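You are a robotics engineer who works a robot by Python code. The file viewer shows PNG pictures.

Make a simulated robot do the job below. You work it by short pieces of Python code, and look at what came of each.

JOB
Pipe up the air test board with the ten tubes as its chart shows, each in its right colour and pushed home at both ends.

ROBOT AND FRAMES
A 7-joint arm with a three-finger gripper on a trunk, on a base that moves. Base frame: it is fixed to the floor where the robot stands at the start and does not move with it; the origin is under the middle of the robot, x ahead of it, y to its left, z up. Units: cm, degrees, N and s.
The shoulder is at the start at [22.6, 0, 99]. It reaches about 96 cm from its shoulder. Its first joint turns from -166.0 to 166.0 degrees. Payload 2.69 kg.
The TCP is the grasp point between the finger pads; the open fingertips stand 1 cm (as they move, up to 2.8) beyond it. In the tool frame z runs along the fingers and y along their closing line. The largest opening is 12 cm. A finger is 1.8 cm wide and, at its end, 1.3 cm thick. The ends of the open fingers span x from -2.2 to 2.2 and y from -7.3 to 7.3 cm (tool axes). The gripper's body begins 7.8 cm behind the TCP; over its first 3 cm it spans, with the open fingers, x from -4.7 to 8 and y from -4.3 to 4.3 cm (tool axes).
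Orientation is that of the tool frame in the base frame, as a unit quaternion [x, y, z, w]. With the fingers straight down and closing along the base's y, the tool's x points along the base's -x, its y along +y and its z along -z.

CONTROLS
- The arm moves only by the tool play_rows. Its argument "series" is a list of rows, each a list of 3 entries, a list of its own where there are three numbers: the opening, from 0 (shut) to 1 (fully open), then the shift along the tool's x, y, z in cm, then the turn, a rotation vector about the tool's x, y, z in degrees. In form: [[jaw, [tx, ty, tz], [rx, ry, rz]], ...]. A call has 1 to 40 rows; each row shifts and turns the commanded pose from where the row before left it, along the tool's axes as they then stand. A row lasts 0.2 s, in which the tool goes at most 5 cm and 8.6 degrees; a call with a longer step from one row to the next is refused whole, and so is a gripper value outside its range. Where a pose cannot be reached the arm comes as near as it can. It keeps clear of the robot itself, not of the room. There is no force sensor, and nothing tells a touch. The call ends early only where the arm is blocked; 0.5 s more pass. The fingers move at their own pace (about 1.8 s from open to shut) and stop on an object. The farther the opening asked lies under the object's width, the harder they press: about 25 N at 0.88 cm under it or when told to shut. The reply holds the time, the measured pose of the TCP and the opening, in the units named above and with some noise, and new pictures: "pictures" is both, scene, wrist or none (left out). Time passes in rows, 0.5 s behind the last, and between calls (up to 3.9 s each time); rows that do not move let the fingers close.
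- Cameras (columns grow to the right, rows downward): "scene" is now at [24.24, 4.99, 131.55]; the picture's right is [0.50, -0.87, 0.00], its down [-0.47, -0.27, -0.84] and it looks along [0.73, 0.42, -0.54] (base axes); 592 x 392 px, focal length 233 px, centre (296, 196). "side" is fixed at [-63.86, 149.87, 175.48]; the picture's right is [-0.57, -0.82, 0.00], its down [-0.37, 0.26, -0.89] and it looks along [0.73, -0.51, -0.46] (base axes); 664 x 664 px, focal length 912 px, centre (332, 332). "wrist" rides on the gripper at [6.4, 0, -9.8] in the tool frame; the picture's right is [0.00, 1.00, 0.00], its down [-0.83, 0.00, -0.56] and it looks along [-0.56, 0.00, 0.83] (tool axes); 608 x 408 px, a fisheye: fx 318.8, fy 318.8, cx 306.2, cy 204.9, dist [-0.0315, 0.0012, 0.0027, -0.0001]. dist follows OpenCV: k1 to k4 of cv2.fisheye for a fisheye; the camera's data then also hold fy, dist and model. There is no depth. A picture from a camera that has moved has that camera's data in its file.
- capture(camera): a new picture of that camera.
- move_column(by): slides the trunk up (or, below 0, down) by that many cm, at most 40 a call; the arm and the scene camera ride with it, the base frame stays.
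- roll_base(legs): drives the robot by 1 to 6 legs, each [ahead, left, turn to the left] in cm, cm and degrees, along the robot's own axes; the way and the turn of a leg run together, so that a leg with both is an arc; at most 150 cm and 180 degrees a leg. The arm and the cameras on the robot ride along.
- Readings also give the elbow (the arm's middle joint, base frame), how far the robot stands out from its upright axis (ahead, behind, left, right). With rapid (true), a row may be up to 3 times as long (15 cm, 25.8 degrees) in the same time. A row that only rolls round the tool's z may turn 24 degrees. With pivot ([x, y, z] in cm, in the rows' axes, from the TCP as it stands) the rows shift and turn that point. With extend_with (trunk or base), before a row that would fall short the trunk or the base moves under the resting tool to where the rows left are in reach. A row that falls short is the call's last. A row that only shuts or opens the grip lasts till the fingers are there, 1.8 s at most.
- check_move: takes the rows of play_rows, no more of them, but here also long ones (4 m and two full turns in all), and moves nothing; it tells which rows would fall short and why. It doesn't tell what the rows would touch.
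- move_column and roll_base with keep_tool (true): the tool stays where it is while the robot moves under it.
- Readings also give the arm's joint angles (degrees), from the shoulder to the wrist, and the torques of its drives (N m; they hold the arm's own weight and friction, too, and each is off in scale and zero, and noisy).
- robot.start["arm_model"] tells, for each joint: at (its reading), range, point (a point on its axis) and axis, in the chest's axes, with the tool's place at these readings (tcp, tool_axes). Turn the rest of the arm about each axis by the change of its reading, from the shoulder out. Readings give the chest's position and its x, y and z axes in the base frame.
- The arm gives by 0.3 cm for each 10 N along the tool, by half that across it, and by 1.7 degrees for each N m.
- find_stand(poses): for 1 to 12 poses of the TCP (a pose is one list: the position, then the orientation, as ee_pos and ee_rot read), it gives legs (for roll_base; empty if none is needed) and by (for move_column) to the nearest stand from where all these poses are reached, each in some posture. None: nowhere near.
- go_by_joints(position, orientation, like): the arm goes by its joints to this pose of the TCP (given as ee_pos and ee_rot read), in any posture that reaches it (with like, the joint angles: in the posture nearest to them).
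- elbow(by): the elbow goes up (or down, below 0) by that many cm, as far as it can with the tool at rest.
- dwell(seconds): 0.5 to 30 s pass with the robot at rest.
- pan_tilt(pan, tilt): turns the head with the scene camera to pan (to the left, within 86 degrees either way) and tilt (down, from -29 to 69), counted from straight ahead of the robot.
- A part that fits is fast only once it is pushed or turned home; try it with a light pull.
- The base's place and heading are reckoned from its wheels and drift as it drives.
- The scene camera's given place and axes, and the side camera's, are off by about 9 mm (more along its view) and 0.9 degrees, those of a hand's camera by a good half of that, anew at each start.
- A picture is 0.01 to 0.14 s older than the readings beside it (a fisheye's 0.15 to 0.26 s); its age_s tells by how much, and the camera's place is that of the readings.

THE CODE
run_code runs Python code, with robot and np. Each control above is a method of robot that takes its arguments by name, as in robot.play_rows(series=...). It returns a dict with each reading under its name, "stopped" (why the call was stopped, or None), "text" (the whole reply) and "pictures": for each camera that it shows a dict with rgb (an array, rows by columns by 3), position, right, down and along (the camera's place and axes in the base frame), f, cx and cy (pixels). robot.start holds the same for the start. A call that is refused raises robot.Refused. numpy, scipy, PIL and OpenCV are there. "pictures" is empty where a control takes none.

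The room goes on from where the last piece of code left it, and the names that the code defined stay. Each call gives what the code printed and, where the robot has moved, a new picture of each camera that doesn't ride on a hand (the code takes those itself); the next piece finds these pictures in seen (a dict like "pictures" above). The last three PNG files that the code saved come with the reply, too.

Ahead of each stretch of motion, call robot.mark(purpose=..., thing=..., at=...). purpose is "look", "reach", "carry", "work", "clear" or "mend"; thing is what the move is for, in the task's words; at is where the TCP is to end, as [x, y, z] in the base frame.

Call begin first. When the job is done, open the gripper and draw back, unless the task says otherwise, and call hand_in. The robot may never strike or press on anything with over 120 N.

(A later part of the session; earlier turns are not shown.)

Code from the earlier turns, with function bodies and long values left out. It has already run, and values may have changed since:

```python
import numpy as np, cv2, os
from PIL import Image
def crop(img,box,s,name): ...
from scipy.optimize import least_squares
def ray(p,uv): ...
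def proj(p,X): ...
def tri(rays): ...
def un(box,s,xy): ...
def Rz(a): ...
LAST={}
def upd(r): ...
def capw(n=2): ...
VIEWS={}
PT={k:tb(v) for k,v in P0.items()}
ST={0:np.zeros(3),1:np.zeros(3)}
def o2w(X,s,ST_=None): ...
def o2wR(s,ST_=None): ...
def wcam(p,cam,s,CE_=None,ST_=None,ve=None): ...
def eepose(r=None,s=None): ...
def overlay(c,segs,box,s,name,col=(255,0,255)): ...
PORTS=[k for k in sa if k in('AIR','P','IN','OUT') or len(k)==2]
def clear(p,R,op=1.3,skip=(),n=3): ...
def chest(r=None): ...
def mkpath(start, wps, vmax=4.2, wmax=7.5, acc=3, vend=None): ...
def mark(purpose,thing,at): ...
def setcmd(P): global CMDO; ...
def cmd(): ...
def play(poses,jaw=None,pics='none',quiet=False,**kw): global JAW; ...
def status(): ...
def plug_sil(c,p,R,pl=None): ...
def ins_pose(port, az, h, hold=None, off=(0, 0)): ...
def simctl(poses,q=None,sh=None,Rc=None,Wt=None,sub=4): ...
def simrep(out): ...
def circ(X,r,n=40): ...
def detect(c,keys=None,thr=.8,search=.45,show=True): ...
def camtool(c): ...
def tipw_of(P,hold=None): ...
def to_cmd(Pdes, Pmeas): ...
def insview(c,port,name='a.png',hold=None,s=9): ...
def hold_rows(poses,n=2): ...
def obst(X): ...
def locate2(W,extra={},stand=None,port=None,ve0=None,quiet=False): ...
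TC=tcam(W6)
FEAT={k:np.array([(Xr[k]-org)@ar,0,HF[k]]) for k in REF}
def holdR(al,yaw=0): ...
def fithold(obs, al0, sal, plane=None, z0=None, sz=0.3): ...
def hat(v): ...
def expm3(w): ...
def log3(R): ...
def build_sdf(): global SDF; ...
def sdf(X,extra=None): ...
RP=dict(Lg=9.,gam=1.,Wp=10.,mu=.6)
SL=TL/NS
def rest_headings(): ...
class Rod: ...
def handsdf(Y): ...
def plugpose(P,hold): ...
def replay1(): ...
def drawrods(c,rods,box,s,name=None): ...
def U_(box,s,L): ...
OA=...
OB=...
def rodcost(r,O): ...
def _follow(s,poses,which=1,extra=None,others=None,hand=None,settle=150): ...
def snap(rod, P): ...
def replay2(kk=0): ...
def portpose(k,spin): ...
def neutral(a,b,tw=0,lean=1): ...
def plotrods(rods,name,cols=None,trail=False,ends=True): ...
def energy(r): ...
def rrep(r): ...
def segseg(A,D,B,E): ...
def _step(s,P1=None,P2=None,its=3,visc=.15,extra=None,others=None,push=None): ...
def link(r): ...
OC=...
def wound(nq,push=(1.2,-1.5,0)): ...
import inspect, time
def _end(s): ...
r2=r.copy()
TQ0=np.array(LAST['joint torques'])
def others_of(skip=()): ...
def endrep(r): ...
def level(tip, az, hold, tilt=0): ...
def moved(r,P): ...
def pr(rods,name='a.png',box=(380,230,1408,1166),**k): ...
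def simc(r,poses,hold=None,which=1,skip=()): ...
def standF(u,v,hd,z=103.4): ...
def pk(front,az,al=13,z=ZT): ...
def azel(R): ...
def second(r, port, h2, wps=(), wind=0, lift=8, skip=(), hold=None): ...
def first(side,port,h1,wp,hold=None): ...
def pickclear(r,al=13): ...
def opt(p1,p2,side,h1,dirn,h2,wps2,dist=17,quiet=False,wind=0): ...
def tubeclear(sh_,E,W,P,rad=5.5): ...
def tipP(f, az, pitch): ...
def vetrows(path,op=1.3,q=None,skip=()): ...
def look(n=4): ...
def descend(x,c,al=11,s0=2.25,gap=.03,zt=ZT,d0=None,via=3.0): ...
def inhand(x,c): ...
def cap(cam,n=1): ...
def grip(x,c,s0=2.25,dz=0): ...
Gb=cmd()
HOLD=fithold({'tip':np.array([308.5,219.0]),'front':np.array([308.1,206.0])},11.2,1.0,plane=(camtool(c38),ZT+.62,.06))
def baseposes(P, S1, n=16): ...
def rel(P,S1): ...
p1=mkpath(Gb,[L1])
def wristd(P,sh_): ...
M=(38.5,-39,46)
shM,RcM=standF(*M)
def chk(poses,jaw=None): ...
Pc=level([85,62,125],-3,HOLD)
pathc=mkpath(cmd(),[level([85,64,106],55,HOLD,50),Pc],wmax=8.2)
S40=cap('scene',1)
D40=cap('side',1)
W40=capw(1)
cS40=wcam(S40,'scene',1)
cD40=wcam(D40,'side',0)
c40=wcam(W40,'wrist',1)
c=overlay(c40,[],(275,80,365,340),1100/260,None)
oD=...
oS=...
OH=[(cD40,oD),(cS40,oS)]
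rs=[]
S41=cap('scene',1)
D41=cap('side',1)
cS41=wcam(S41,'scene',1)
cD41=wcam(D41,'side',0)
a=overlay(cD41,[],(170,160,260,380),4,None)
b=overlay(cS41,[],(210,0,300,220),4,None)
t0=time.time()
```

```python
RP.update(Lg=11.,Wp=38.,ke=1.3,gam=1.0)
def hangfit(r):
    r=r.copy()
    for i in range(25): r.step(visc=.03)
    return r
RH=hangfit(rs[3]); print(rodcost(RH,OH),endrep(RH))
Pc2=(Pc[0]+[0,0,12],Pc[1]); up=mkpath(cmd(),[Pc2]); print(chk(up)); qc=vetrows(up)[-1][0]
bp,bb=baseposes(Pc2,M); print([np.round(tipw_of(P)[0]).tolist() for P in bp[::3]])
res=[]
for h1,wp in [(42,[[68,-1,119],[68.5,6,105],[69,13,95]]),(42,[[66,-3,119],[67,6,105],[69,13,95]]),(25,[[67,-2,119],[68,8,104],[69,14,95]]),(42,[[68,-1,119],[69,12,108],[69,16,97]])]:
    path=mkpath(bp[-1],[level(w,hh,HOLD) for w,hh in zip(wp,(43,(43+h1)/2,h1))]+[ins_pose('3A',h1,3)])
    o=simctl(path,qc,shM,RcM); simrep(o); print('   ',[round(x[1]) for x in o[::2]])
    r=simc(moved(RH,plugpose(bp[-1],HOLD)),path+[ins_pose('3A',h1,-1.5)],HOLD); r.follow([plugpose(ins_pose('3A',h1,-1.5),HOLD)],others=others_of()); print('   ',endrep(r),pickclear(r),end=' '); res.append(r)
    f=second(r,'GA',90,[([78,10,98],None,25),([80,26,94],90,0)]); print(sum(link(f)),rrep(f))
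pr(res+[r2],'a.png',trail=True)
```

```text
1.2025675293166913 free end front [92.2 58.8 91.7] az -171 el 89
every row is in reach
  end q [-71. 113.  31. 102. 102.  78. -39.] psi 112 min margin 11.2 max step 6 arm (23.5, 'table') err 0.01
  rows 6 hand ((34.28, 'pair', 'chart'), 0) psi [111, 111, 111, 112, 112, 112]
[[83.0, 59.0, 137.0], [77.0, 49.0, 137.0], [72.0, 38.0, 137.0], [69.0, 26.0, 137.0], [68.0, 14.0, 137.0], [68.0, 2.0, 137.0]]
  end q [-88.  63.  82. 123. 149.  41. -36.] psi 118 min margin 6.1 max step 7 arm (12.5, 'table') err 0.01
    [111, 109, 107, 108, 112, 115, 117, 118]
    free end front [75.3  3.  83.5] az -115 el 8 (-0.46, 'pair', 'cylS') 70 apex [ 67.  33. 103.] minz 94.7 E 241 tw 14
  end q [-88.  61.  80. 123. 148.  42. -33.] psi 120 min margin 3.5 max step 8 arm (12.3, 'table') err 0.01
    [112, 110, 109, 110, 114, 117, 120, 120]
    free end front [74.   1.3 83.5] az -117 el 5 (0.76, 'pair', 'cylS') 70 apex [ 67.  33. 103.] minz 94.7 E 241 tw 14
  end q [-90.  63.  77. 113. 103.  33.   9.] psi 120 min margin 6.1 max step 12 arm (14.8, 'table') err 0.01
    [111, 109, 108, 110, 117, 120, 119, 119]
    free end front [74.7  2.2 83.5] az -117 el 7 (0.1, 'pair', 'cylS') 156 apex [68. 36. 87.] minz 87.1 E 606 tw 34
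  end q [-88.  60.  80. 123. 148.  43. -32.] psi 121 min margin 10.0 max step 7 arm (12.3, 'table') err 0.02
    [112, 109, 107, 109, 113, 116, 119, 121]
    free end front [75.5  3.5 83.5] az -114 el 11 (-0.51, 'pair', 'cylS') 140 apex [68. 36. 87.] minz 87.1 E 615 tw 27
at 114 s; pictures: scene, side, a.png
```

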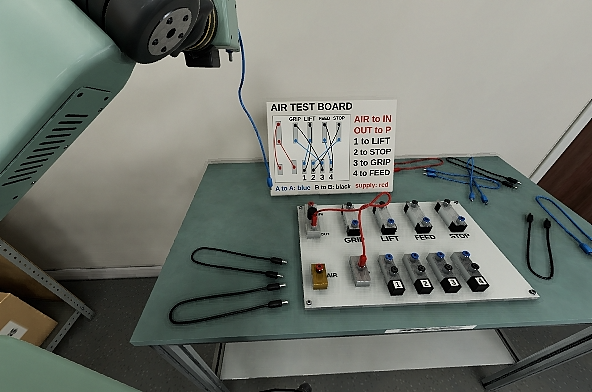

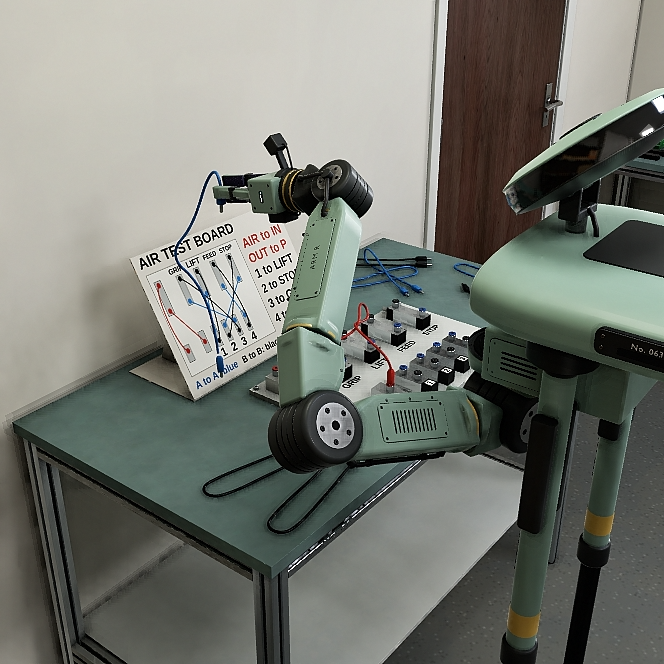

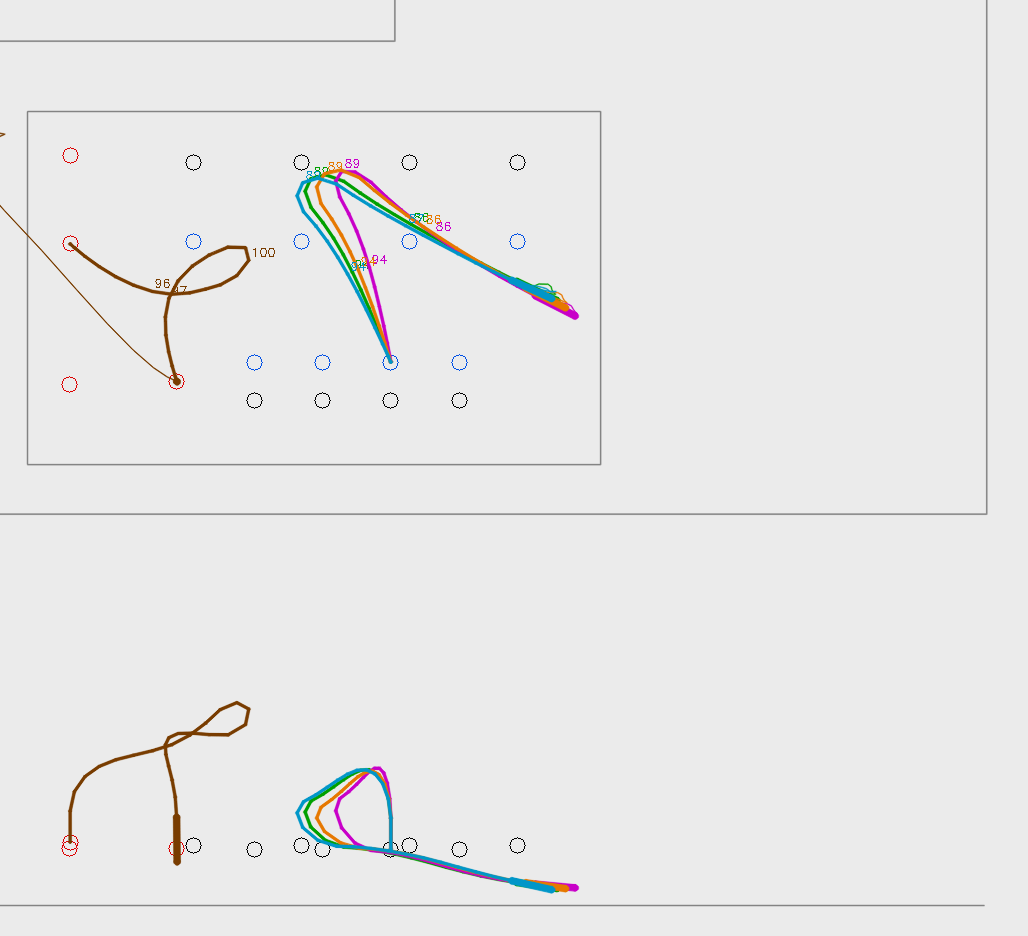

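```python
RP.update(Lg=12.,Wp=50.,ke=1.3,gam=1.0)
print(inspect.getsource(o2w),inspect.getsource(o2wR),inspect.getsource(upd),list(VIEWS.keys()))
aC=np.arctan2(26.2,14.9); CU=np.array([np.cos(aC),0,np.sin(aC)]); C0_=np.array([98.4,0,82.1])
REFS=wcam(cap('scene',4),'scene',1)
ANCH={}
for k,(a,v) in enumerate([(5,22),(5,34),(5,45),(13,23),(14,35),(15,46),(21,23),(25,33),(25,46)]): ANCH['ch%d'%k]=(C0_+CU*a+[0,v,0],CU,np.array([0,1.,0]),4.,4.)
for k in 'GLFS': ANCH['lab'+k]=(np.array([76.3,PT[k+'A'][1],82.82]),np.array([1.,0,0]),np.array([0,1.,0]),1.8,4.)
for k in('s_nl','s_nr','s_fr'): ANCH[k]=(PT[k].copy(),np.array([1.,0,0]),np.array([0,1.,0]),1.2,1.2)
def patch(c,X,a,b,ha,hb,st=.1):
    ga=np.arange(-round(ha/st),round(ha/st)+1)*st; gb=np.arange(-round(hb/st),round(hb/st)+1)*st
    G=X+ga[:,None,None]*a+gb[None,:,None]*b; q=proj(c,G).astype(np.float32); H_,W_=c['rgb'].shape[:2]
    if ((G-c['position'])@c['along']).min()<1 or q[...,0].min()<0 or q[...,1].min()<0 or q[...,0].max()>W_-1 or q[...,1].max()>H_-1: return None
    return cv2.GaussianBlur(cv2.remap(c['rgb'].astype(np.float32).mean(2),q[...,0],q[...,1],cv2.INTER_CUBIC),(0,0),1.5)
ATEM={k:patch(REFS,*A) for k,A in ANCH.items()}
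def anchors(c,search=3.,thr=.7):
    o={}
    for k,(X,a,b,ha,hb) in ANCH.items():
        s_=search if ha>1.5 else min(search,1.); P=patch(c,X,a,b,ha+s_,hb+s_)
        if P is None: continue
        m=cv2.matchTemplate(P,ATEM[k],cv2.TM_CCOEFF_NORMED); i,j=np.unravel_index(m.argmax(),m.shape); n=m.shape[0]//2
        if m[i,j]>thr and 0<i<2*n and 0<j<2*n: o[k]=(X,proj(c,X+a*(i-n)*.1+b*(j-n)*.1),round(float(m[i,j]),2),(round((i-n)*.1,1),round((j-n)*.1,1)))
    return o
def restand(S,cam='scene',apply=True):
    s=max(ST); S0_=dict(ST)
    for search in(3.5,1.2,.7):
        o=anchors(wcam(S,cam,s,ST_=S0_),search); X=np.array([v[0] for v in o.values()]); uv=np.array([v[1] for v in o.values()]); x0=S0_[s].copy()
        f=lambda x:np.r_[((proj(wcam(S,cam,s,ST_={**S0_,s:x}),X)-uv)/.5).ravel(),(x-x0)/[4,4,3]]
        r=least_squares(f,x0,loss='soft_l1'); S0_[s]=r.x
    print('stand',S0_[s],'was',ST[s],{k:(v[2],v[3]) for k,v in o.items()})
    if apply: ST[s]=S0_[s]
restand(cap('scene',2),apply=False)
Image.fromarray(np.clip(np.hstack([cv2.resize(t[::-1,::-1],(160,160)) for t in list(ATEM.values())[5:]]),0,255).astype(np.uint8)).save('a.png')
```

```text
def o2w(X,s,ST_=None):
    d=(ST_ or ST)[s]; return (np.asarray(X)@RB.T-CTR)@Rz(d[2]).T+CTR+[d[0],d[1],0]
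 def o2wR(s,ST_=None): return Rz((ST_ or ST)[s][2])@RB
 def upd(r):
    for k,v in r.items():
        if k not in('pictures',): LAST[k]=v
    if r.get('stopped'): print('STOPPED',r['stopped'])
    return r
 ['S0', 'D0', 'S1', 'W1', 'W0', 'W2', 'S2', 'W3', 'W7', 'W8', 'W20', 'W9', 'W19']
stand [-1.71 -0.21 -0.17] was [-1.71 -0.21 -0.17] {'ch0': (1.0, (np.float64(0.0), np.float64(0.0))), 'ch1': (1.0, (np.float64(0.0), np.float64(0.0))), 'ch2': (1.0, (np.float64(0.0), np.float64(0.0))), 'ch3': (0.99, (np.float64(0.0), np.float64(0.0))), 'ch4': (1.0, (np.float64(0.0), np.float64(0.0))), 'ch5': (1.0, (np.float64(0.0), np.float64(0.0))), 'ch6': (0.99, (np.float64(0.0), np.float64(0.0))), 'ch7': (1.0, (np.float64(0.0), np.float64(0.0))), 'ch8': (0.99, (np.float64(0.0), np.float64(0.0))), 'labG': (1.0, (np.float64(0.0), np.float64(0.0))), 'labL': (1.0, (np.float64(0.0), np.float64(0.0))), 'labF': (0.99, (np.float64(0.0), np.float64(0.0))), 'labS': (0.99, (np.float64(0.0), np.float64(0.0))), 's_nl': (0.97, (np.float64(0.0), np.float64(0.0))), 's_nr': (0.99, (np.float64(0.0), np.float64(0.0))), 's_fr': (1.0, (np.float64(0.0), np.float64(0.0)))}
at 119 s; pictures: a.png
```

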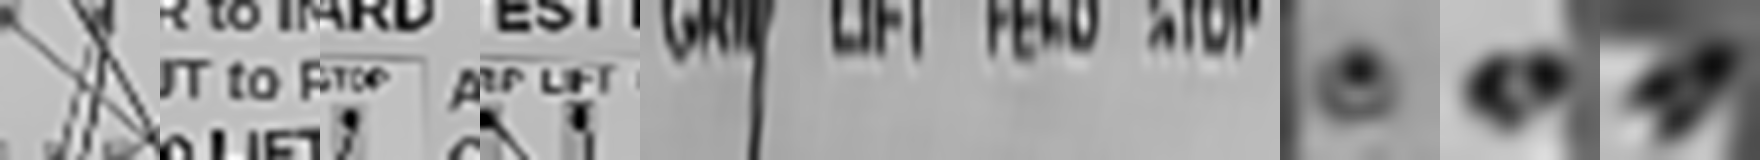

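```python
def basew():
    x,y,h=LAST['robot x, y, heading']; s=max(ST); a=o2wR(s)@Rz(h)[:,0]; return o2w([x,y,0],s),np.degrees(np.arctan2(a[1],a[0]))
def legs_to(stands):
    b,h=basew(); L=[]
    for u,v,hd in stands:
        T=np.array([u,v,0.])-Rz(hd)@[22.6,0,0]; th=np.radians(hd-h); d=(Rz(-h)@(T-b))[:2]
        if abs(th)>1e-3: d=np.linalg.solve(np.array([[np.sin(th),-(1-np.cos(th))],[1-np.cos(th),np.sin(th)]])/th,d)
        L.append([round(float(d[0]),1),round(float(d[1]),1),round(float(np.degrees(th)),1)]); b,h=T,hd
    return L
def drive(*stands,**kw):
    L=legs_to(stands); print('legs',L); E0=eepose(); C0=cmd(); s=max(ST); x0=LAST['robot x, y, heading']
    r=upd(robot.roll_base(legs=L,**kw)); ST[s+1]=ST[s].copy(); setcmd(eepose())
    if r.get('stopped'): print(r['text'])
    return r
print(basew(),chest()[0],legs_to([M]))
play(up,quiet=True); r=drive(M); status()
S42=cap('scene',2); Image.fromarray(S42['rgb']).resize((1184,784),Image.LANCZOS).save('a.png')
```

```text
(array([12.07, 53.47,  0.  ]), np.float64(0.8299370933535318)) [ 34.58  53.95 102.85] [[-34.2, -106.8, 45.2]]
legs [[-34.2, -106.8, 45.2]]
t 129.7 tcp [ 67.03  -4.41 141.38] err [ 0. -0.  0.] rot err [0. 0. 0.] open 1.3 
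   q [-71.4, 112.7, 31.3, 102.5, 101.9, 78.0, -39.3] psi 112 cz 102.94 tq [-0.69, 13.03, -7.71, -3.14, 1.33, -1.5, -0.26]
at 130 s; pictures: scene, side, a.png
```

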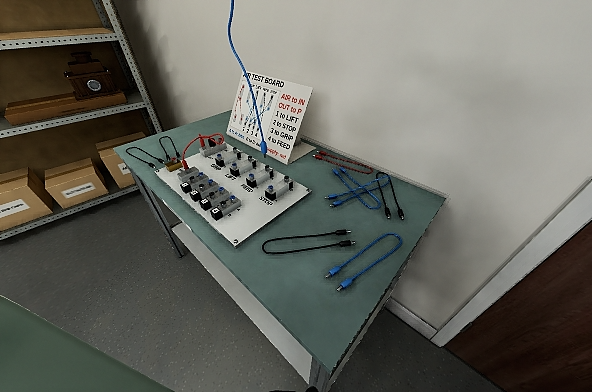

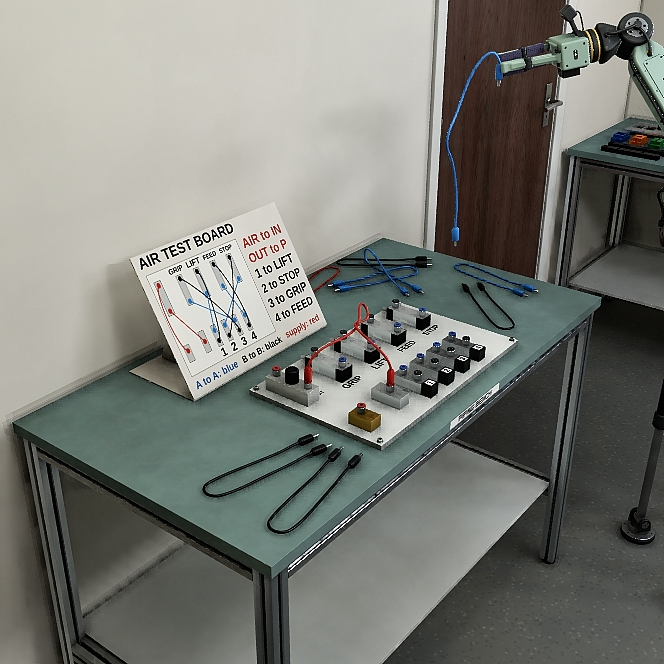

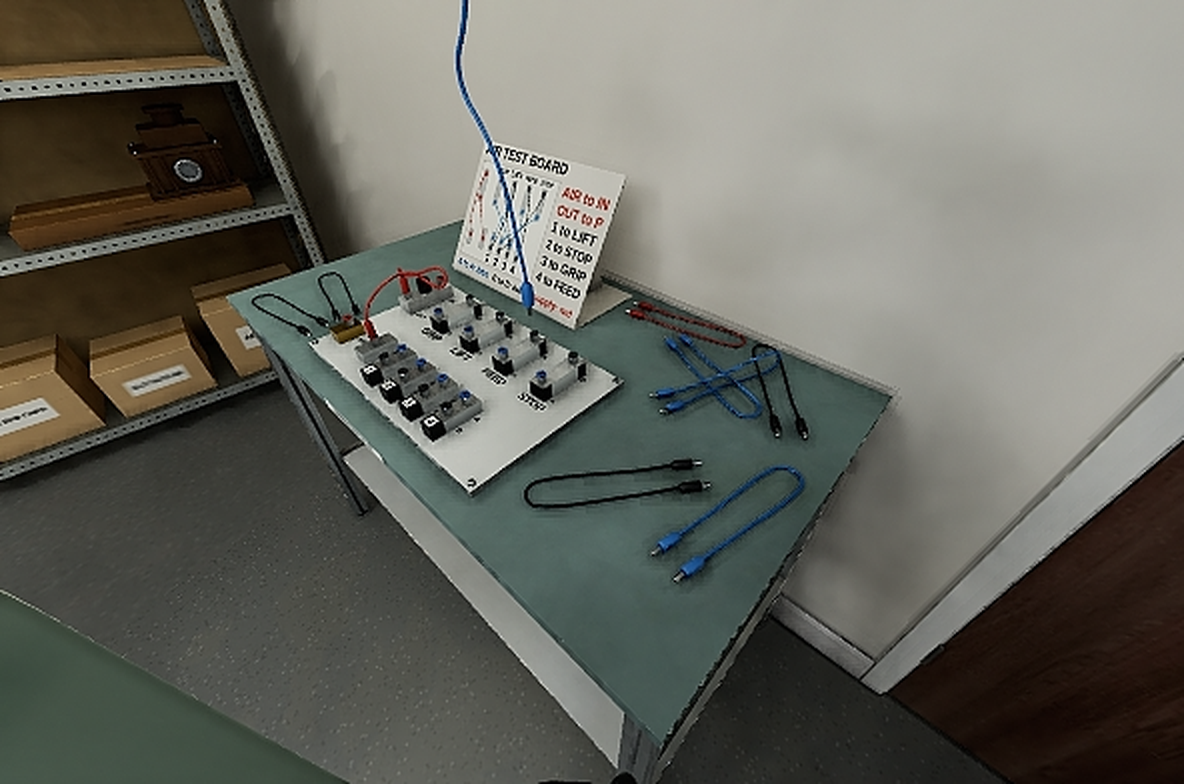

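```python
def restand(S,cam='scene',apply=True,first=5.):
    s=max(ST); S0_=dict(ST)
    for search in(first,2.,.8):
        o=anchors(wcam(S,cam,s,ST_=S0_),search); X=np.array([v[0] for v in o.values()]); uv=np.array([v[1] for v in o.values()]); x0=S0_[s].copy()
        f=lambda x:np.r_[((proj(wcam(S,cam,s,ST_={**S0_,s:x}),X)-uv)/.5).ravel(),(x-x0)/[4,4,3]]
        r=least_squares(f,x0,loss='cauchy' if search<3 else 'soft_l1'); S0_[s]=r.x
    print('stand',S0_[s],'was',ST[s],' '.join('%s:%.2f(%.1f,%.1f)'%(k,v[2],*v[3]) for k,v in o.items()))
    if apply: ST[s]=S0_[s]
S42=cap('scene',3); restand(S42); cS42=wcam(S42,'scene',max(ST)); print(chest()[0],basew())
segs=[circ(PT[k],.8) for k in PORTS]+[circ(PT[k],.5) for k in('s_nl','s_nr','s_fr')]
overlay(cS42,segs,(145,120,325,255),7,'a.png',(255,255,0))
def bluetip(c,box):
    im=c['rgb'].astype(int); m=(im[...,2]-im[...,0]>45); x0,y0,x1,y1=box; ys,xs=np.nonzero(m[y0:y1,x0:x1]); k=ys>=ys.max()-1; return np.array([xs[k].mean()+x0,ys.max()+y0])
D42=cap('side',1); cD42=wcam(D42,'side',0); crop(D42['rgb'],(400,20,560,270),3,'b.png')
```

```text
stand [-1.61  1.45  0.29] was [-1.71 -0.21 -0.17] ch0:0.83(0.1,0.0) ch2:0.81(-0.1,0.1) ch3:0.85(0.0,0.0) ch6:0.86(0.1,-0.1) ch7:0.84(0.0,-0.1) labG:0.76(-0.1,0.1) labL:0.87(0.0,0.2) labF:0.83(0.1,0.2) labS:0.88(0.1,0.2) s_fr:0.75(0.2,-0.3)
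[ 40.36 -42.57 102.94] (array([ 24.79, -59.05,   0.  ]), np.float64(47.19041417754401))
at 130 s; pictures: a.png, b.png
```

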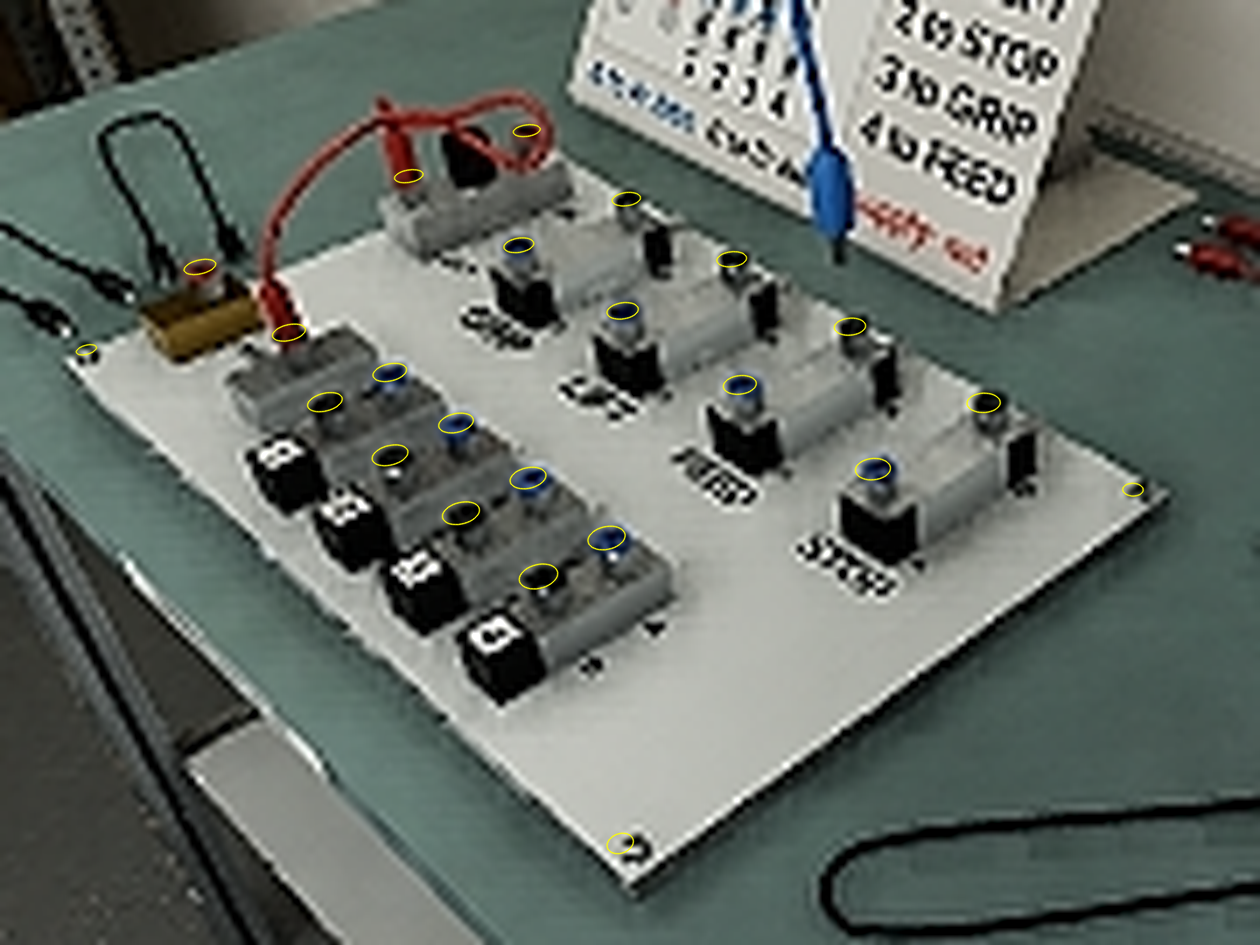

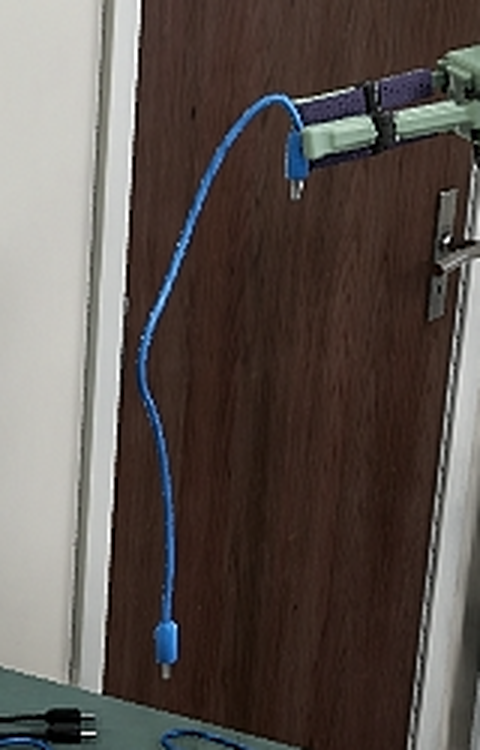

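```python
setcmd(eepose()); Pm=cmd()
oD=[un((400,20,560,270),3,p) for p in [(298,115),(280,97),(250,115),(230,140),(185,245),(160,310),(143,360),(160,430),(171,520),(168,620),(166,662)]]
oS=[np.array(p)/2-.25 for p in [(465,0),(458,65),(480,125),(505,200),(526,285),(528,305)]]
OH2=[(cD42,oD),(cS42,oS)]
print(tri([ray(cD42,oD[-1]),ray(cS42,oS[-1])]),plugpose(Pm,HOLD)[0],proj(cD42,tipw_of(Pm)[0]),un((400,20,560,270),3,(295,198)))
if 'step0' not in globals(): step0=Rod.step
def _stepP(s,*a,**k):
    d=step0(s,*a,**k); ky=RP.get('ky')
    if ky:
        r=log3(s.Q0.transpose(0,2,1)@s.R[:-1].transpose(0,2,1)@s.R[1:]); ks=np.ones(len(r)); ks[[0,-1]]=RP['ke']
        b=r*[0,1,1]; n=np.linalg.norm(b,axis=1)*ks; f=np.maximum(0,1-ky*SL/np.maximum(n,1e-9))*RP.get('rate',.3); s.Q0=s.Q0@expm3(b*f[:,None])
    return d
Rod.step=_stepP
rs=[]
for Lg,Wp,ke,ky in [(12,50,1.3,None),(12,35,2,.25),(12,30,2,.18),(12,25,2,.15),(12,40,2,.3),(14,50,2,.15),(12,15,2,.1)]:
    RP.update(Lg=Lg,Wp=Wp,ke=ke,ky=ky); r=Rod(*plugpose(Gb,HOLD),-1); simc(r,p1+pathc,HOLD); r=moved(r,plugpose(Pm,HOLD)); r.follow([plugpose(Pm,HOLD)],settle=100); rs.append(r)
    print(Lg,Wp,ke,ky,'cost %.2f'%rodcost(r,OH2),endrep(r))
drawrods(cD42,rs[:6],np.array([420,30,540,260]),4.5,'a.png')
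```

```text
(array([ 75.7 ,   0.68, 103.39]), array([0.11, 0.11])) [ 69.35  -0.69 138.45] [496.92  85.34] (497.8333333333333, 85.5)
12 50 1.3 None cost 3.97 free end front [ 77.   -2.5 105. ] az 166 el 89
12 35 2 0.25 cost 2.14 free end front [74.6  1.3 99. ] az -73 el 86
12 30 2 0.18 cost 2.97 free end front [73.9  0.6 98. ] az -60 el 85
12 25 2 0.15 cost 3.31 free end front [73.9  0.6 97.4] az -45 el 85
12 40 2 0.3 cost 1.90 free end front [75.   2.2 99.4] az -76 el 87
14 50 2 0.15 cost 2.79 free end front [73.7  0.8 97.9] az -66 el 86
12 15 2 0.1 cost 3.84 free end front [73.8 -0.1 96.5] az -40 el 82
at 130 s; pictures: a.png
```

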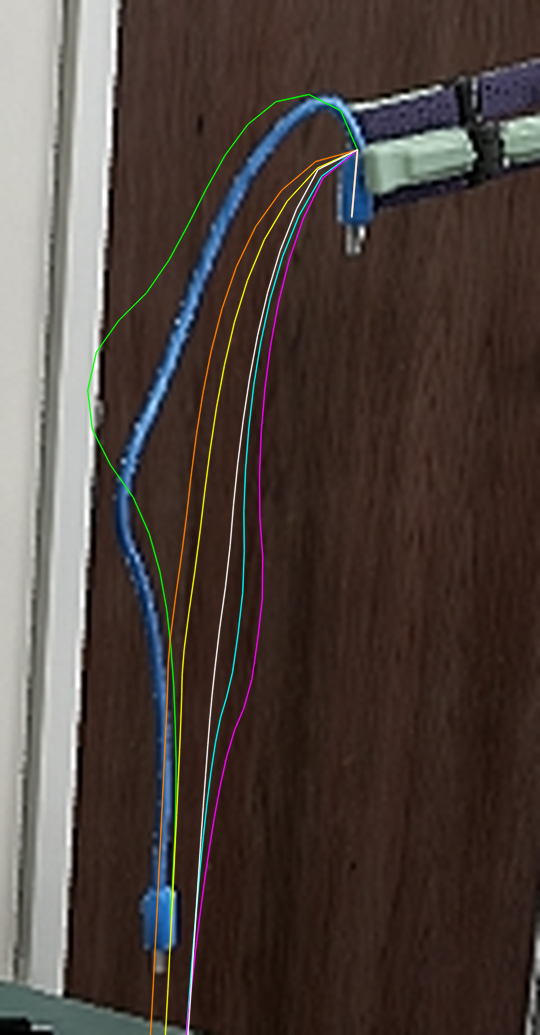

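```python
RP.update(Lg=12.,Wp=62.,ke=1.5,ky=None); Rod.step=step0
r=moved(RH,plugpose(Pm,HOLD)); best=[]
for i in range(120):
    r.step(visc=.03); best.append((rodcost(r,OH2),i,r.copy()))
cst,i,RH2=min(best,key=lambda b:b[0]); print(cst,i,endrep(RH2))
res=[]
for h1,wp in [(35,[[63.5,1,120],[66,7,106],[68.5,13.5,95]]),(35,[[63,0,121],[65,8,108],[68.5,14.5,96]]),(30,[[64,2,120],[66,7,106],[68.5,13.5,95]])]:
    path=mkpath(Pm,[level(w,hh,HOLD) for w,hh in zip(wp,(44,(44+h1)/2,h1))]+[ins_pose('3A',h1,3.2)],vmax=3.2)
    o=vetrows(path); print(chk(path))
    r=simc(RH2.copy(),path+[ins_pose('3A',h1,-1.5)],HOLD); r.follow([plugpose(ins_pose('3A',h1,-1.5),HOLD)],others=others_of()); print('   ',endrep(r),pickclear(r),end=' '); res.append(r)
    f=second(r,'GA',90,[([78,10,98],None,25),([80,26,94],90,0)]); print(sum(link(f)),rrep(f))
print(clear(*ins_pose('3A',35,-1.5),n=4))
```

```text
1.2119451210400347 118 free end front [ 76.5   3.  103.8] az -149 el 89
  end q [-86.  56.  71. 114. 122.  40.  -3.] psi 128 min margin 12.2 max step 5 arm (12.9, 'table') err 0.02
  rows 20 hand ((4.82, 'pair', '3A'), 19) psi [112, 115, 119, 121, 123, 124, 126, 128, 128, 128]
every row is in reach
    free end front [71.8  4.8 83.5] az -132 el 5 (1.08, 'single', 'valve4') 79 apex [ 69.  31. 106.] minz 94.9 E 277 tw 25
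  end q [-85.  54.  69. 114. 122.  42.  -1.] psi 131 min margin 12.2 max step 5 arm (12.7, 'table') err 0.02
  rows 20 hand ((4.82, 'pair', '3A'), 19) psi [112, 116, 120, 122, 124, 126, 128, 129, 130, 130]
every row is in reach
    free end front [71.4  4.5 83.5] az -133 el 5 (1.09, 'single', 'valve4') 79 apex [ 69.  31. 106.] minz 94.9 E 277 tw 25
  end q [-85.  56.  69. 110. 110.  41.   9.] psi 129 min margin 12.2 max step 6 arm (13.5, 'table') err 0.02
  rows 20 hand ((4.82, 'pair', '3A'), 19) psi [112, 115, 119, 121, 122, 125, 127, 129, 129, 129]
every row is in reach
    free end front [72.1  5.6 83.5] az -132 el 9 (0.77, 'single', 'valve4') 173 apex [ 71.  29. 107.] minz 94.8 E 235 tw 83
[(0.12, 'pair', '3A'), (1.15, 'links', '4B'), (1.3, 'pair', 'valve3'), (1.7, 'panel', 'valve4')]
at 130 s; pictures: scene, side
```

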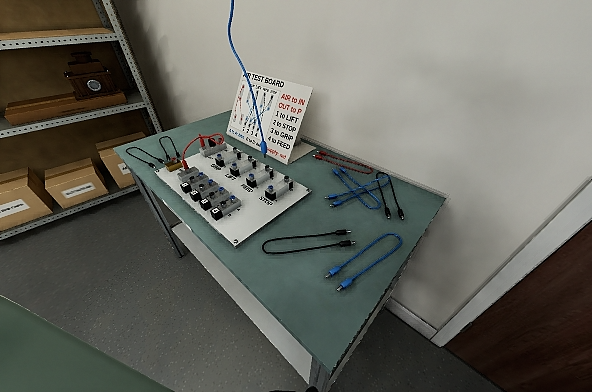

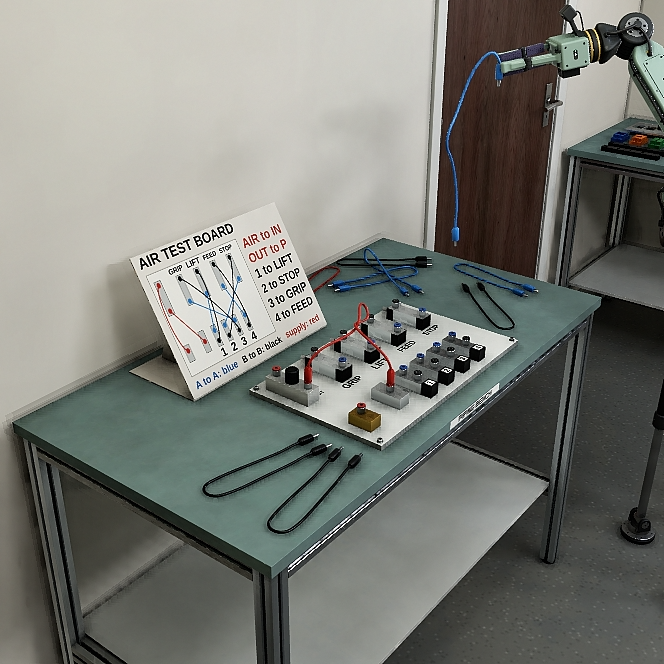

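```python
h1=35; wp=[[63.5,.7,120],[66,7,106],[68.5,13.5,95]]
path=mkpath(Pm,[level(w,hh,HOLD) for w,hh in zip(wp,(44,(44+h1)/2,h1))]+[ins_pose('3A',h1,3.2)],vmax=3.0,acc=4)
mark('carry','blue tube, first end to valve 3 A',ins_pose('3A',h1,-1.5)[0])
play(hold_rows(path)); RB1=simc(RH2.copy(),path,HOLD)
W43,c43=look(3); Image.fromarray(W43['rgb']).resize((1216,816),Image.LANCZOS).save('a.png'); print(detect(c43,search=.9))
```

```text
t 134.6 tcp [67.14 15.14 94.61] err [ 0.21 -0.02  0.05] rot err [ 0.04 -0.07  0.13] open 1.3 
   q [-85.3, 55.8, 70.4, 113.7, 122.3, 40.8, -3.1] psi 129 cz 102.73 tq [-0.67, 13.87, -10.52, 5.62, 0.21, -1.75, -0.27]
  1A ncc 0.94 amp 97 d [-0.12 -0.29] el 37 
  3A ncc 0.99 amp 117 d [ 0.04 -0.27] el 53 
  FA ncc 0.94 amp 89 d [ 0.19 -0.15] el 37 
  SA ncc 0.96 amp 96 d [ 0.34 -0.27] el 37 
{'1A': array([187.43, 180.9 ]), '3A': array([312.38, 249.74]), 'FA': array([402.82, 163.88]), 'SA': array([510.07, 210.34])}
at 135 s; pictures: scene, side, a.png
```

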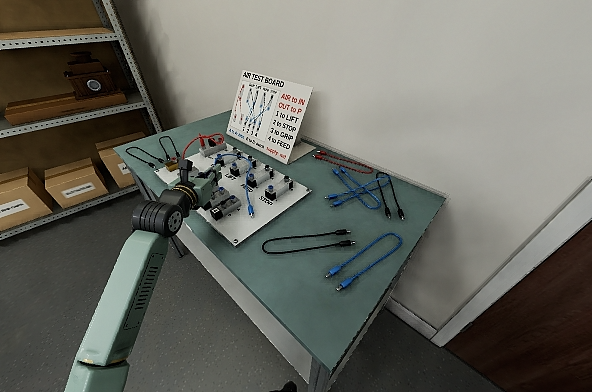

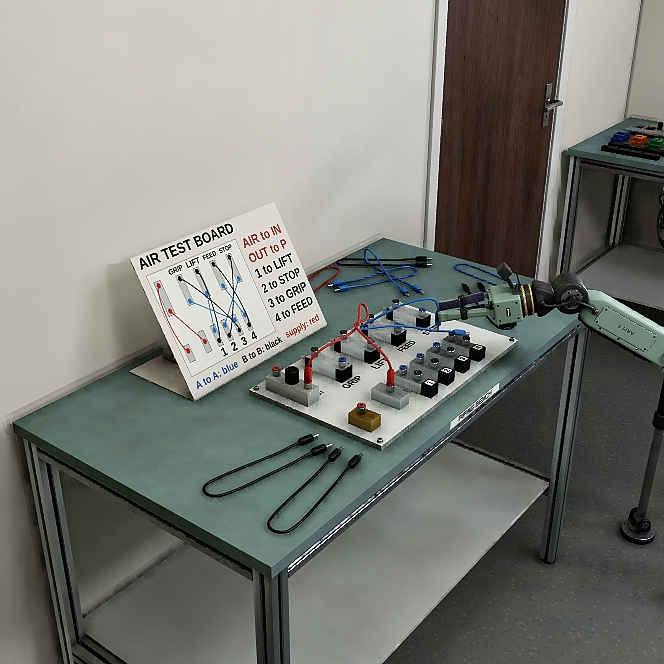

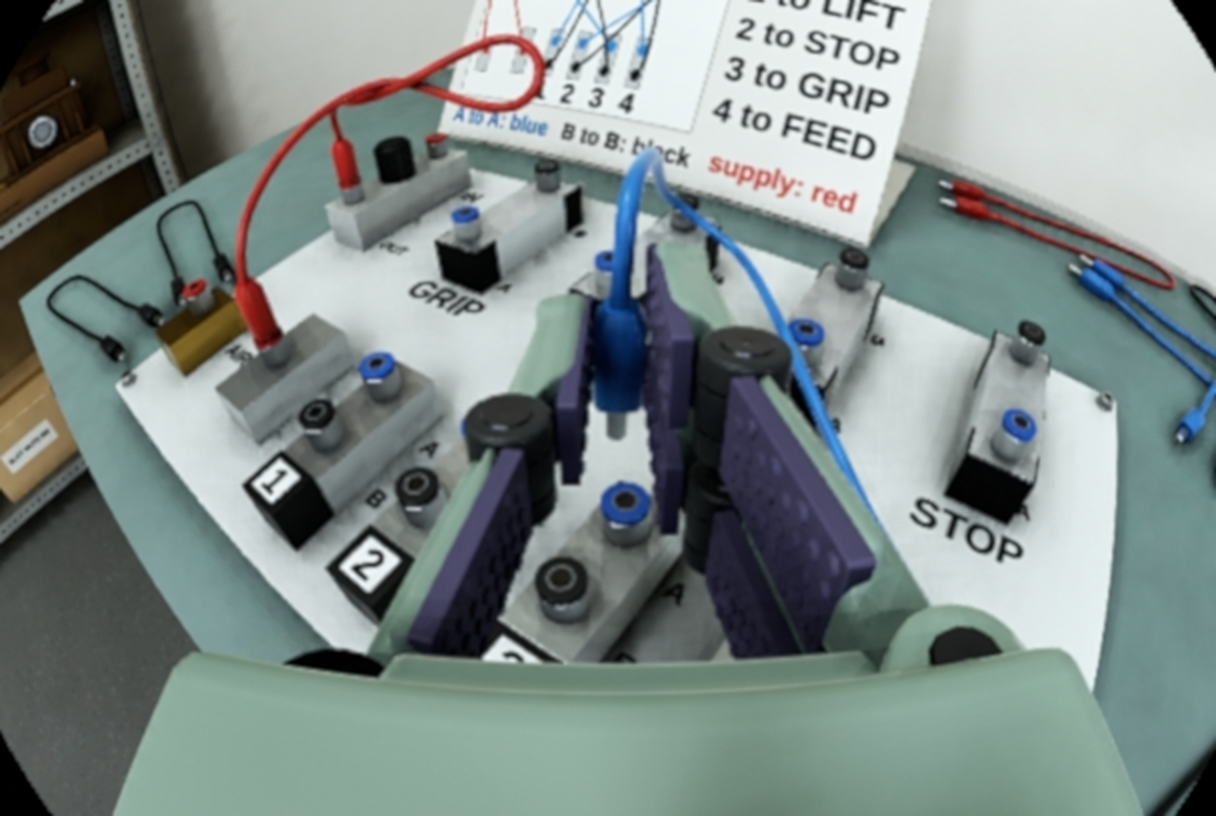

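```python
def fixstand(W,search=.9,extra={}):
    s=max(ST); c=wcam(W,'wrist',s); o=detect(c,search=search,show=False); o.update(extra); X=np.array([PT[k] for k in o]); uv=np.array(list(o.values())); x0=ST[s].copy()
    f=lambda x:np.r_[((proj(wcam(W,'wrist',s,ST_={**ST,s:x[:3]},ve=x[3:]),X)-uv)/.35).ravel(),(x[:3]-x0)/[.6,.6,.5],x[3:]/([.08]*3+[.12]*3)]
    r=least_squares(f,np.r_[x0,np.zeros(6)],loss='soft_l1'); ST[s]=r.x[:3]; print('stand',x0,'->',ST[s],list(o),'ve',r.x[3:],'res',np.abs(r.fun[:2*len(o)]).max()*.35)
fixstand(W43); c43,o43=locate2(W43,port='3A'); P43=insview(c43,'3A','a.png',s=8)
D43=cap('side',4); cD43=wcam(D43,'side',0); S43=cap('scene',3); cS43=wcam(S43,'scene',max(ST))
p_,R_=plugpose(P43,HOLD); im1=overlay(cD43,plug_sil(cD43,p_,R_)+[circ(PT['3A'],.8),circ(PT['2A'],.8)],(422,305,462,355),14,None,(0,255,0))
Image.fromarray(np.hstack([overlay(cD43,[],(422,305,462,355),14,None),im1])).save('b.png'); print(HOLD[0])
```

```text
stand [-1.61  1.45  0.29] -> [-1.48  1.69 -0.21] ['1A', '3A', 'FA', 'SA'] ve [-0.    0.05  0.06 -0.03 -0.1   0.22] res 0.29236434511415155
seen ['1A', '3A', 'FA', 'SA'] corr [ 0.02  0.06  0.07 -0.01 -0.15  0.21] res 0.22
tip rel 3A [0.   0.24 3.  ] axis [-0.  0. -1.]
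[-2.27 -0.13  3.43]
at 135 s; pictures: a.png, b.png
```

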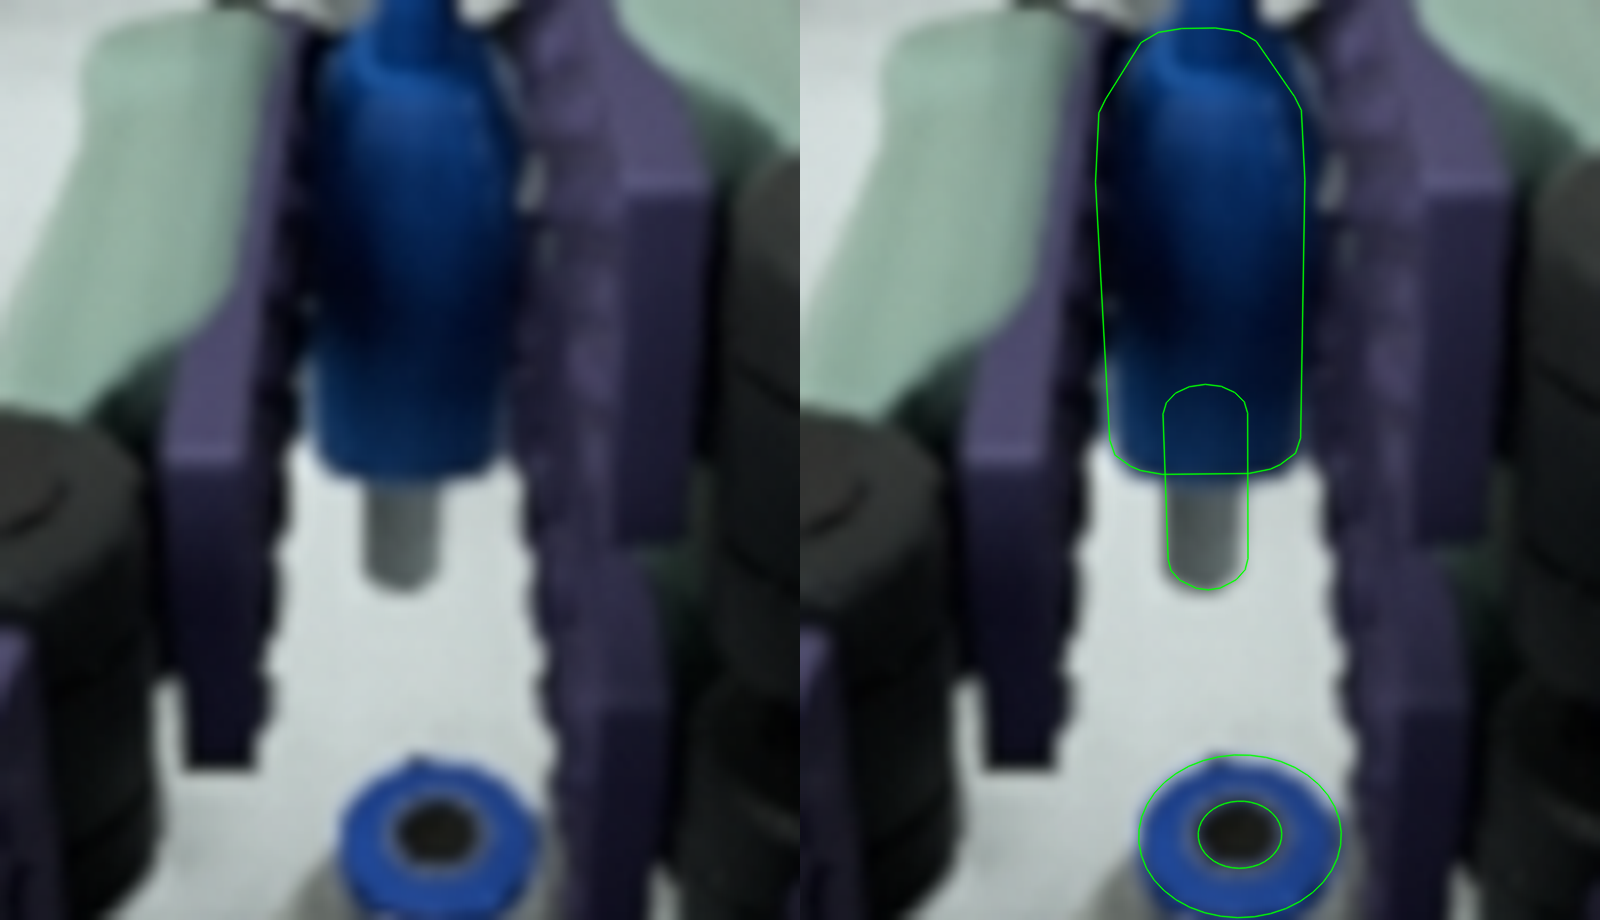

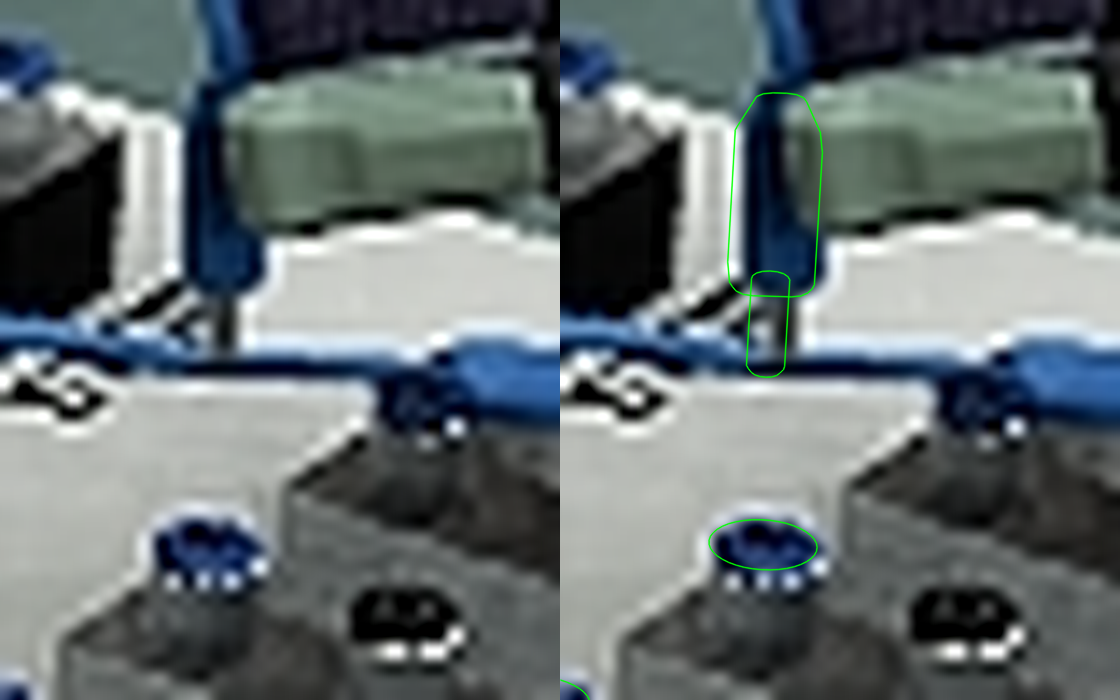

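```python
g=D43['rgb'].astype(float).mean(2); np.set_printoptions(linewidth=200)
for y in range(311,331): print(y,np.round(g[y,432:444]).astype(int))
hp=plugpose(P43,HOLD)
for s_ in(-2.0,-.5,0,.5,1.0): print(s_,proj(cD43,hp[0]+hp[1][:,0]*s_))
def blobc(c,X,r=5):
    q=proj(c,X); x0,y0=np.round(q).astype(int); im=c['rgb'][y0-3:y0+3,x0-r:x0+r+1].astype(float); w=np.clip(im[...,2]-im[...,0]-15,0,25); return (w.sum(0)@np.arange(x0-r,x0+r+1))/w.sum()-q[0]
print([round(blobc(cD43,PT[k]),2) for k in('1A','2A','3A','GA','FA')])
```

```text
311 [106 107 107 136  30  19  38  88 174 158 154 166]
312 [ 79  89 103 106  30  38 128 144 135 135 154 158]
313 [224 215 137  59  22  38 137 131 145 164 171 166]
314 [199 206 251  45  14   6  72  64  97 117 114 105]
315 [199 199 245  28  21   6  96  56  81  99 101 100]
316 [198 199 245  32  27   4  81  58  80 102 105 103]
317 [190 193 246  28  24   4  61  59  78  99 105 102]
318 [191 196 241  25  24   5  34  63  75  93 105 103]
319 [186 190 219  21  22  16  30  66  72  90 109 109]
320 [192 196 220  23  30  22  18  79  73  87 111 110]
321 [184 188 222  23  36  23  30  37  56  54  58  16]
322 [187 192 216  23  43  45  44  41  41 210 214 246]
323 [174 184 217  24  43  51  42  40  38 233 213 202]
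324 [187 204 229  28  41  50  49  41  32 223 207 201]
325 [221 111   7  89  34  34  45  36 143 227 204 202]
326 [ 14   0 103 194  99  68  53 210 231 209 202 203]
327 [ 16 107 177  43  58  62  44 218 204 205 204 203]
328 [217 174   9  89 191  58  43 216 203 204 204 202]
329 [126 132 171  58 141  61  53 234 234 234 236 233]
330 [ 67  77  97 114 120  73  72 110 106 102 105 106]
-2.0 [437.02 315.66]
-0.5 [436.64 322.24]
0 [436.51 324.42]
0.5 [436.38 326.6 ]
1.0 [436.26 328.77]
[np.float64(0.53), np.float64(0.59), np.float64(0.52), np.float64(0.36), np.float64(0.21)]
at 135 s; pictures: none, as the robot has not moved
```

```python
def holdpix(hold=None):
    hp,hR=hold or HOLD; return {k:proj(TC,hp+hR@v) for k,v in FEAT.items()}
print(FEAT,holdpix())
hx=holdpix(); HOLD=fithold({'tip':hx['tip']+[-.7,.3],'front':hx['front']+[.2,.9]},9.5,1.0,z0=3.33,sz=.05)
def approach(port,az,c,h=.4,off=(0,0)):
    global TQ0
    G=ins_pose(port,az,h,off=off); Gc=to_cmd(G,camtool(c)); C=cmd(); mid=(np.r_[Gc[0][:2],Gc[0][2]+.45*(C[0][2]-Gc[0][2])],Gc[1])
    print('home clearance',clear(*ins_pose(port,az,-1.5),n=3))
    play(hold_rows(mkpath(C,[mid,Gc],vmax=1.3,acc=2))); TQ0=np.array(LAST['joint torques'])
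    W=capw(3); c,o=locate2(W,port=port); insview(c,port,'a.png',s=7); return W,c
mark('work','blue tube, first end into valve 3 A',ins_pose('3A',35,-1.5)[0])
W44,c44=approach('3A',35,c43)
```

```text
{'tip': array([1.48, 0.  , 0.24]), 'front': array([0.05, 0.  , 0.59]), 'rim': array([-2.88,  0.  ,  0.36])} {'tip': array([308.47, 219.2 ]), 'front': array([308.13, 205.82]), 'rim': array([307.25, 157.72])}
hold [-2.25 -0.11  3.34 11.13 -0.71] +- [0.04 0.02 0.05 0.76 1.  ] res [ 0.04  1.4  -0.04 -1.26  1.63 -0.24  0.19]
home clearance [(0.1, 'pair', '3A'), (1.18, 'links', '4B'), (1.29, 'pair', 'valve3')]
t 135.9 tcp [67.2 15.4 92.1] err [0.26 0.09 0.22] rot err [ 0.02 -0.12  0.  ] open 1.3 
   q [-86.5, 51.8, 72.3, 113.6, 123.9, 39.0, -2.6] psi 131 cz 102.73 tq [-0.16, 13.68, -9.47, 6.03, -0.02, -1.81, -0.22]
seen ['1A', '2A', '3A', 'SA'] corr [-0.29  0.05  0.03  0.04 -0.06  0.16] res 0.34
tip rel 3A [-0.03  0.06  0.5 ] axis [ 0. -0. -1.]
at 136 s; pictures: scene, side, a.png
```

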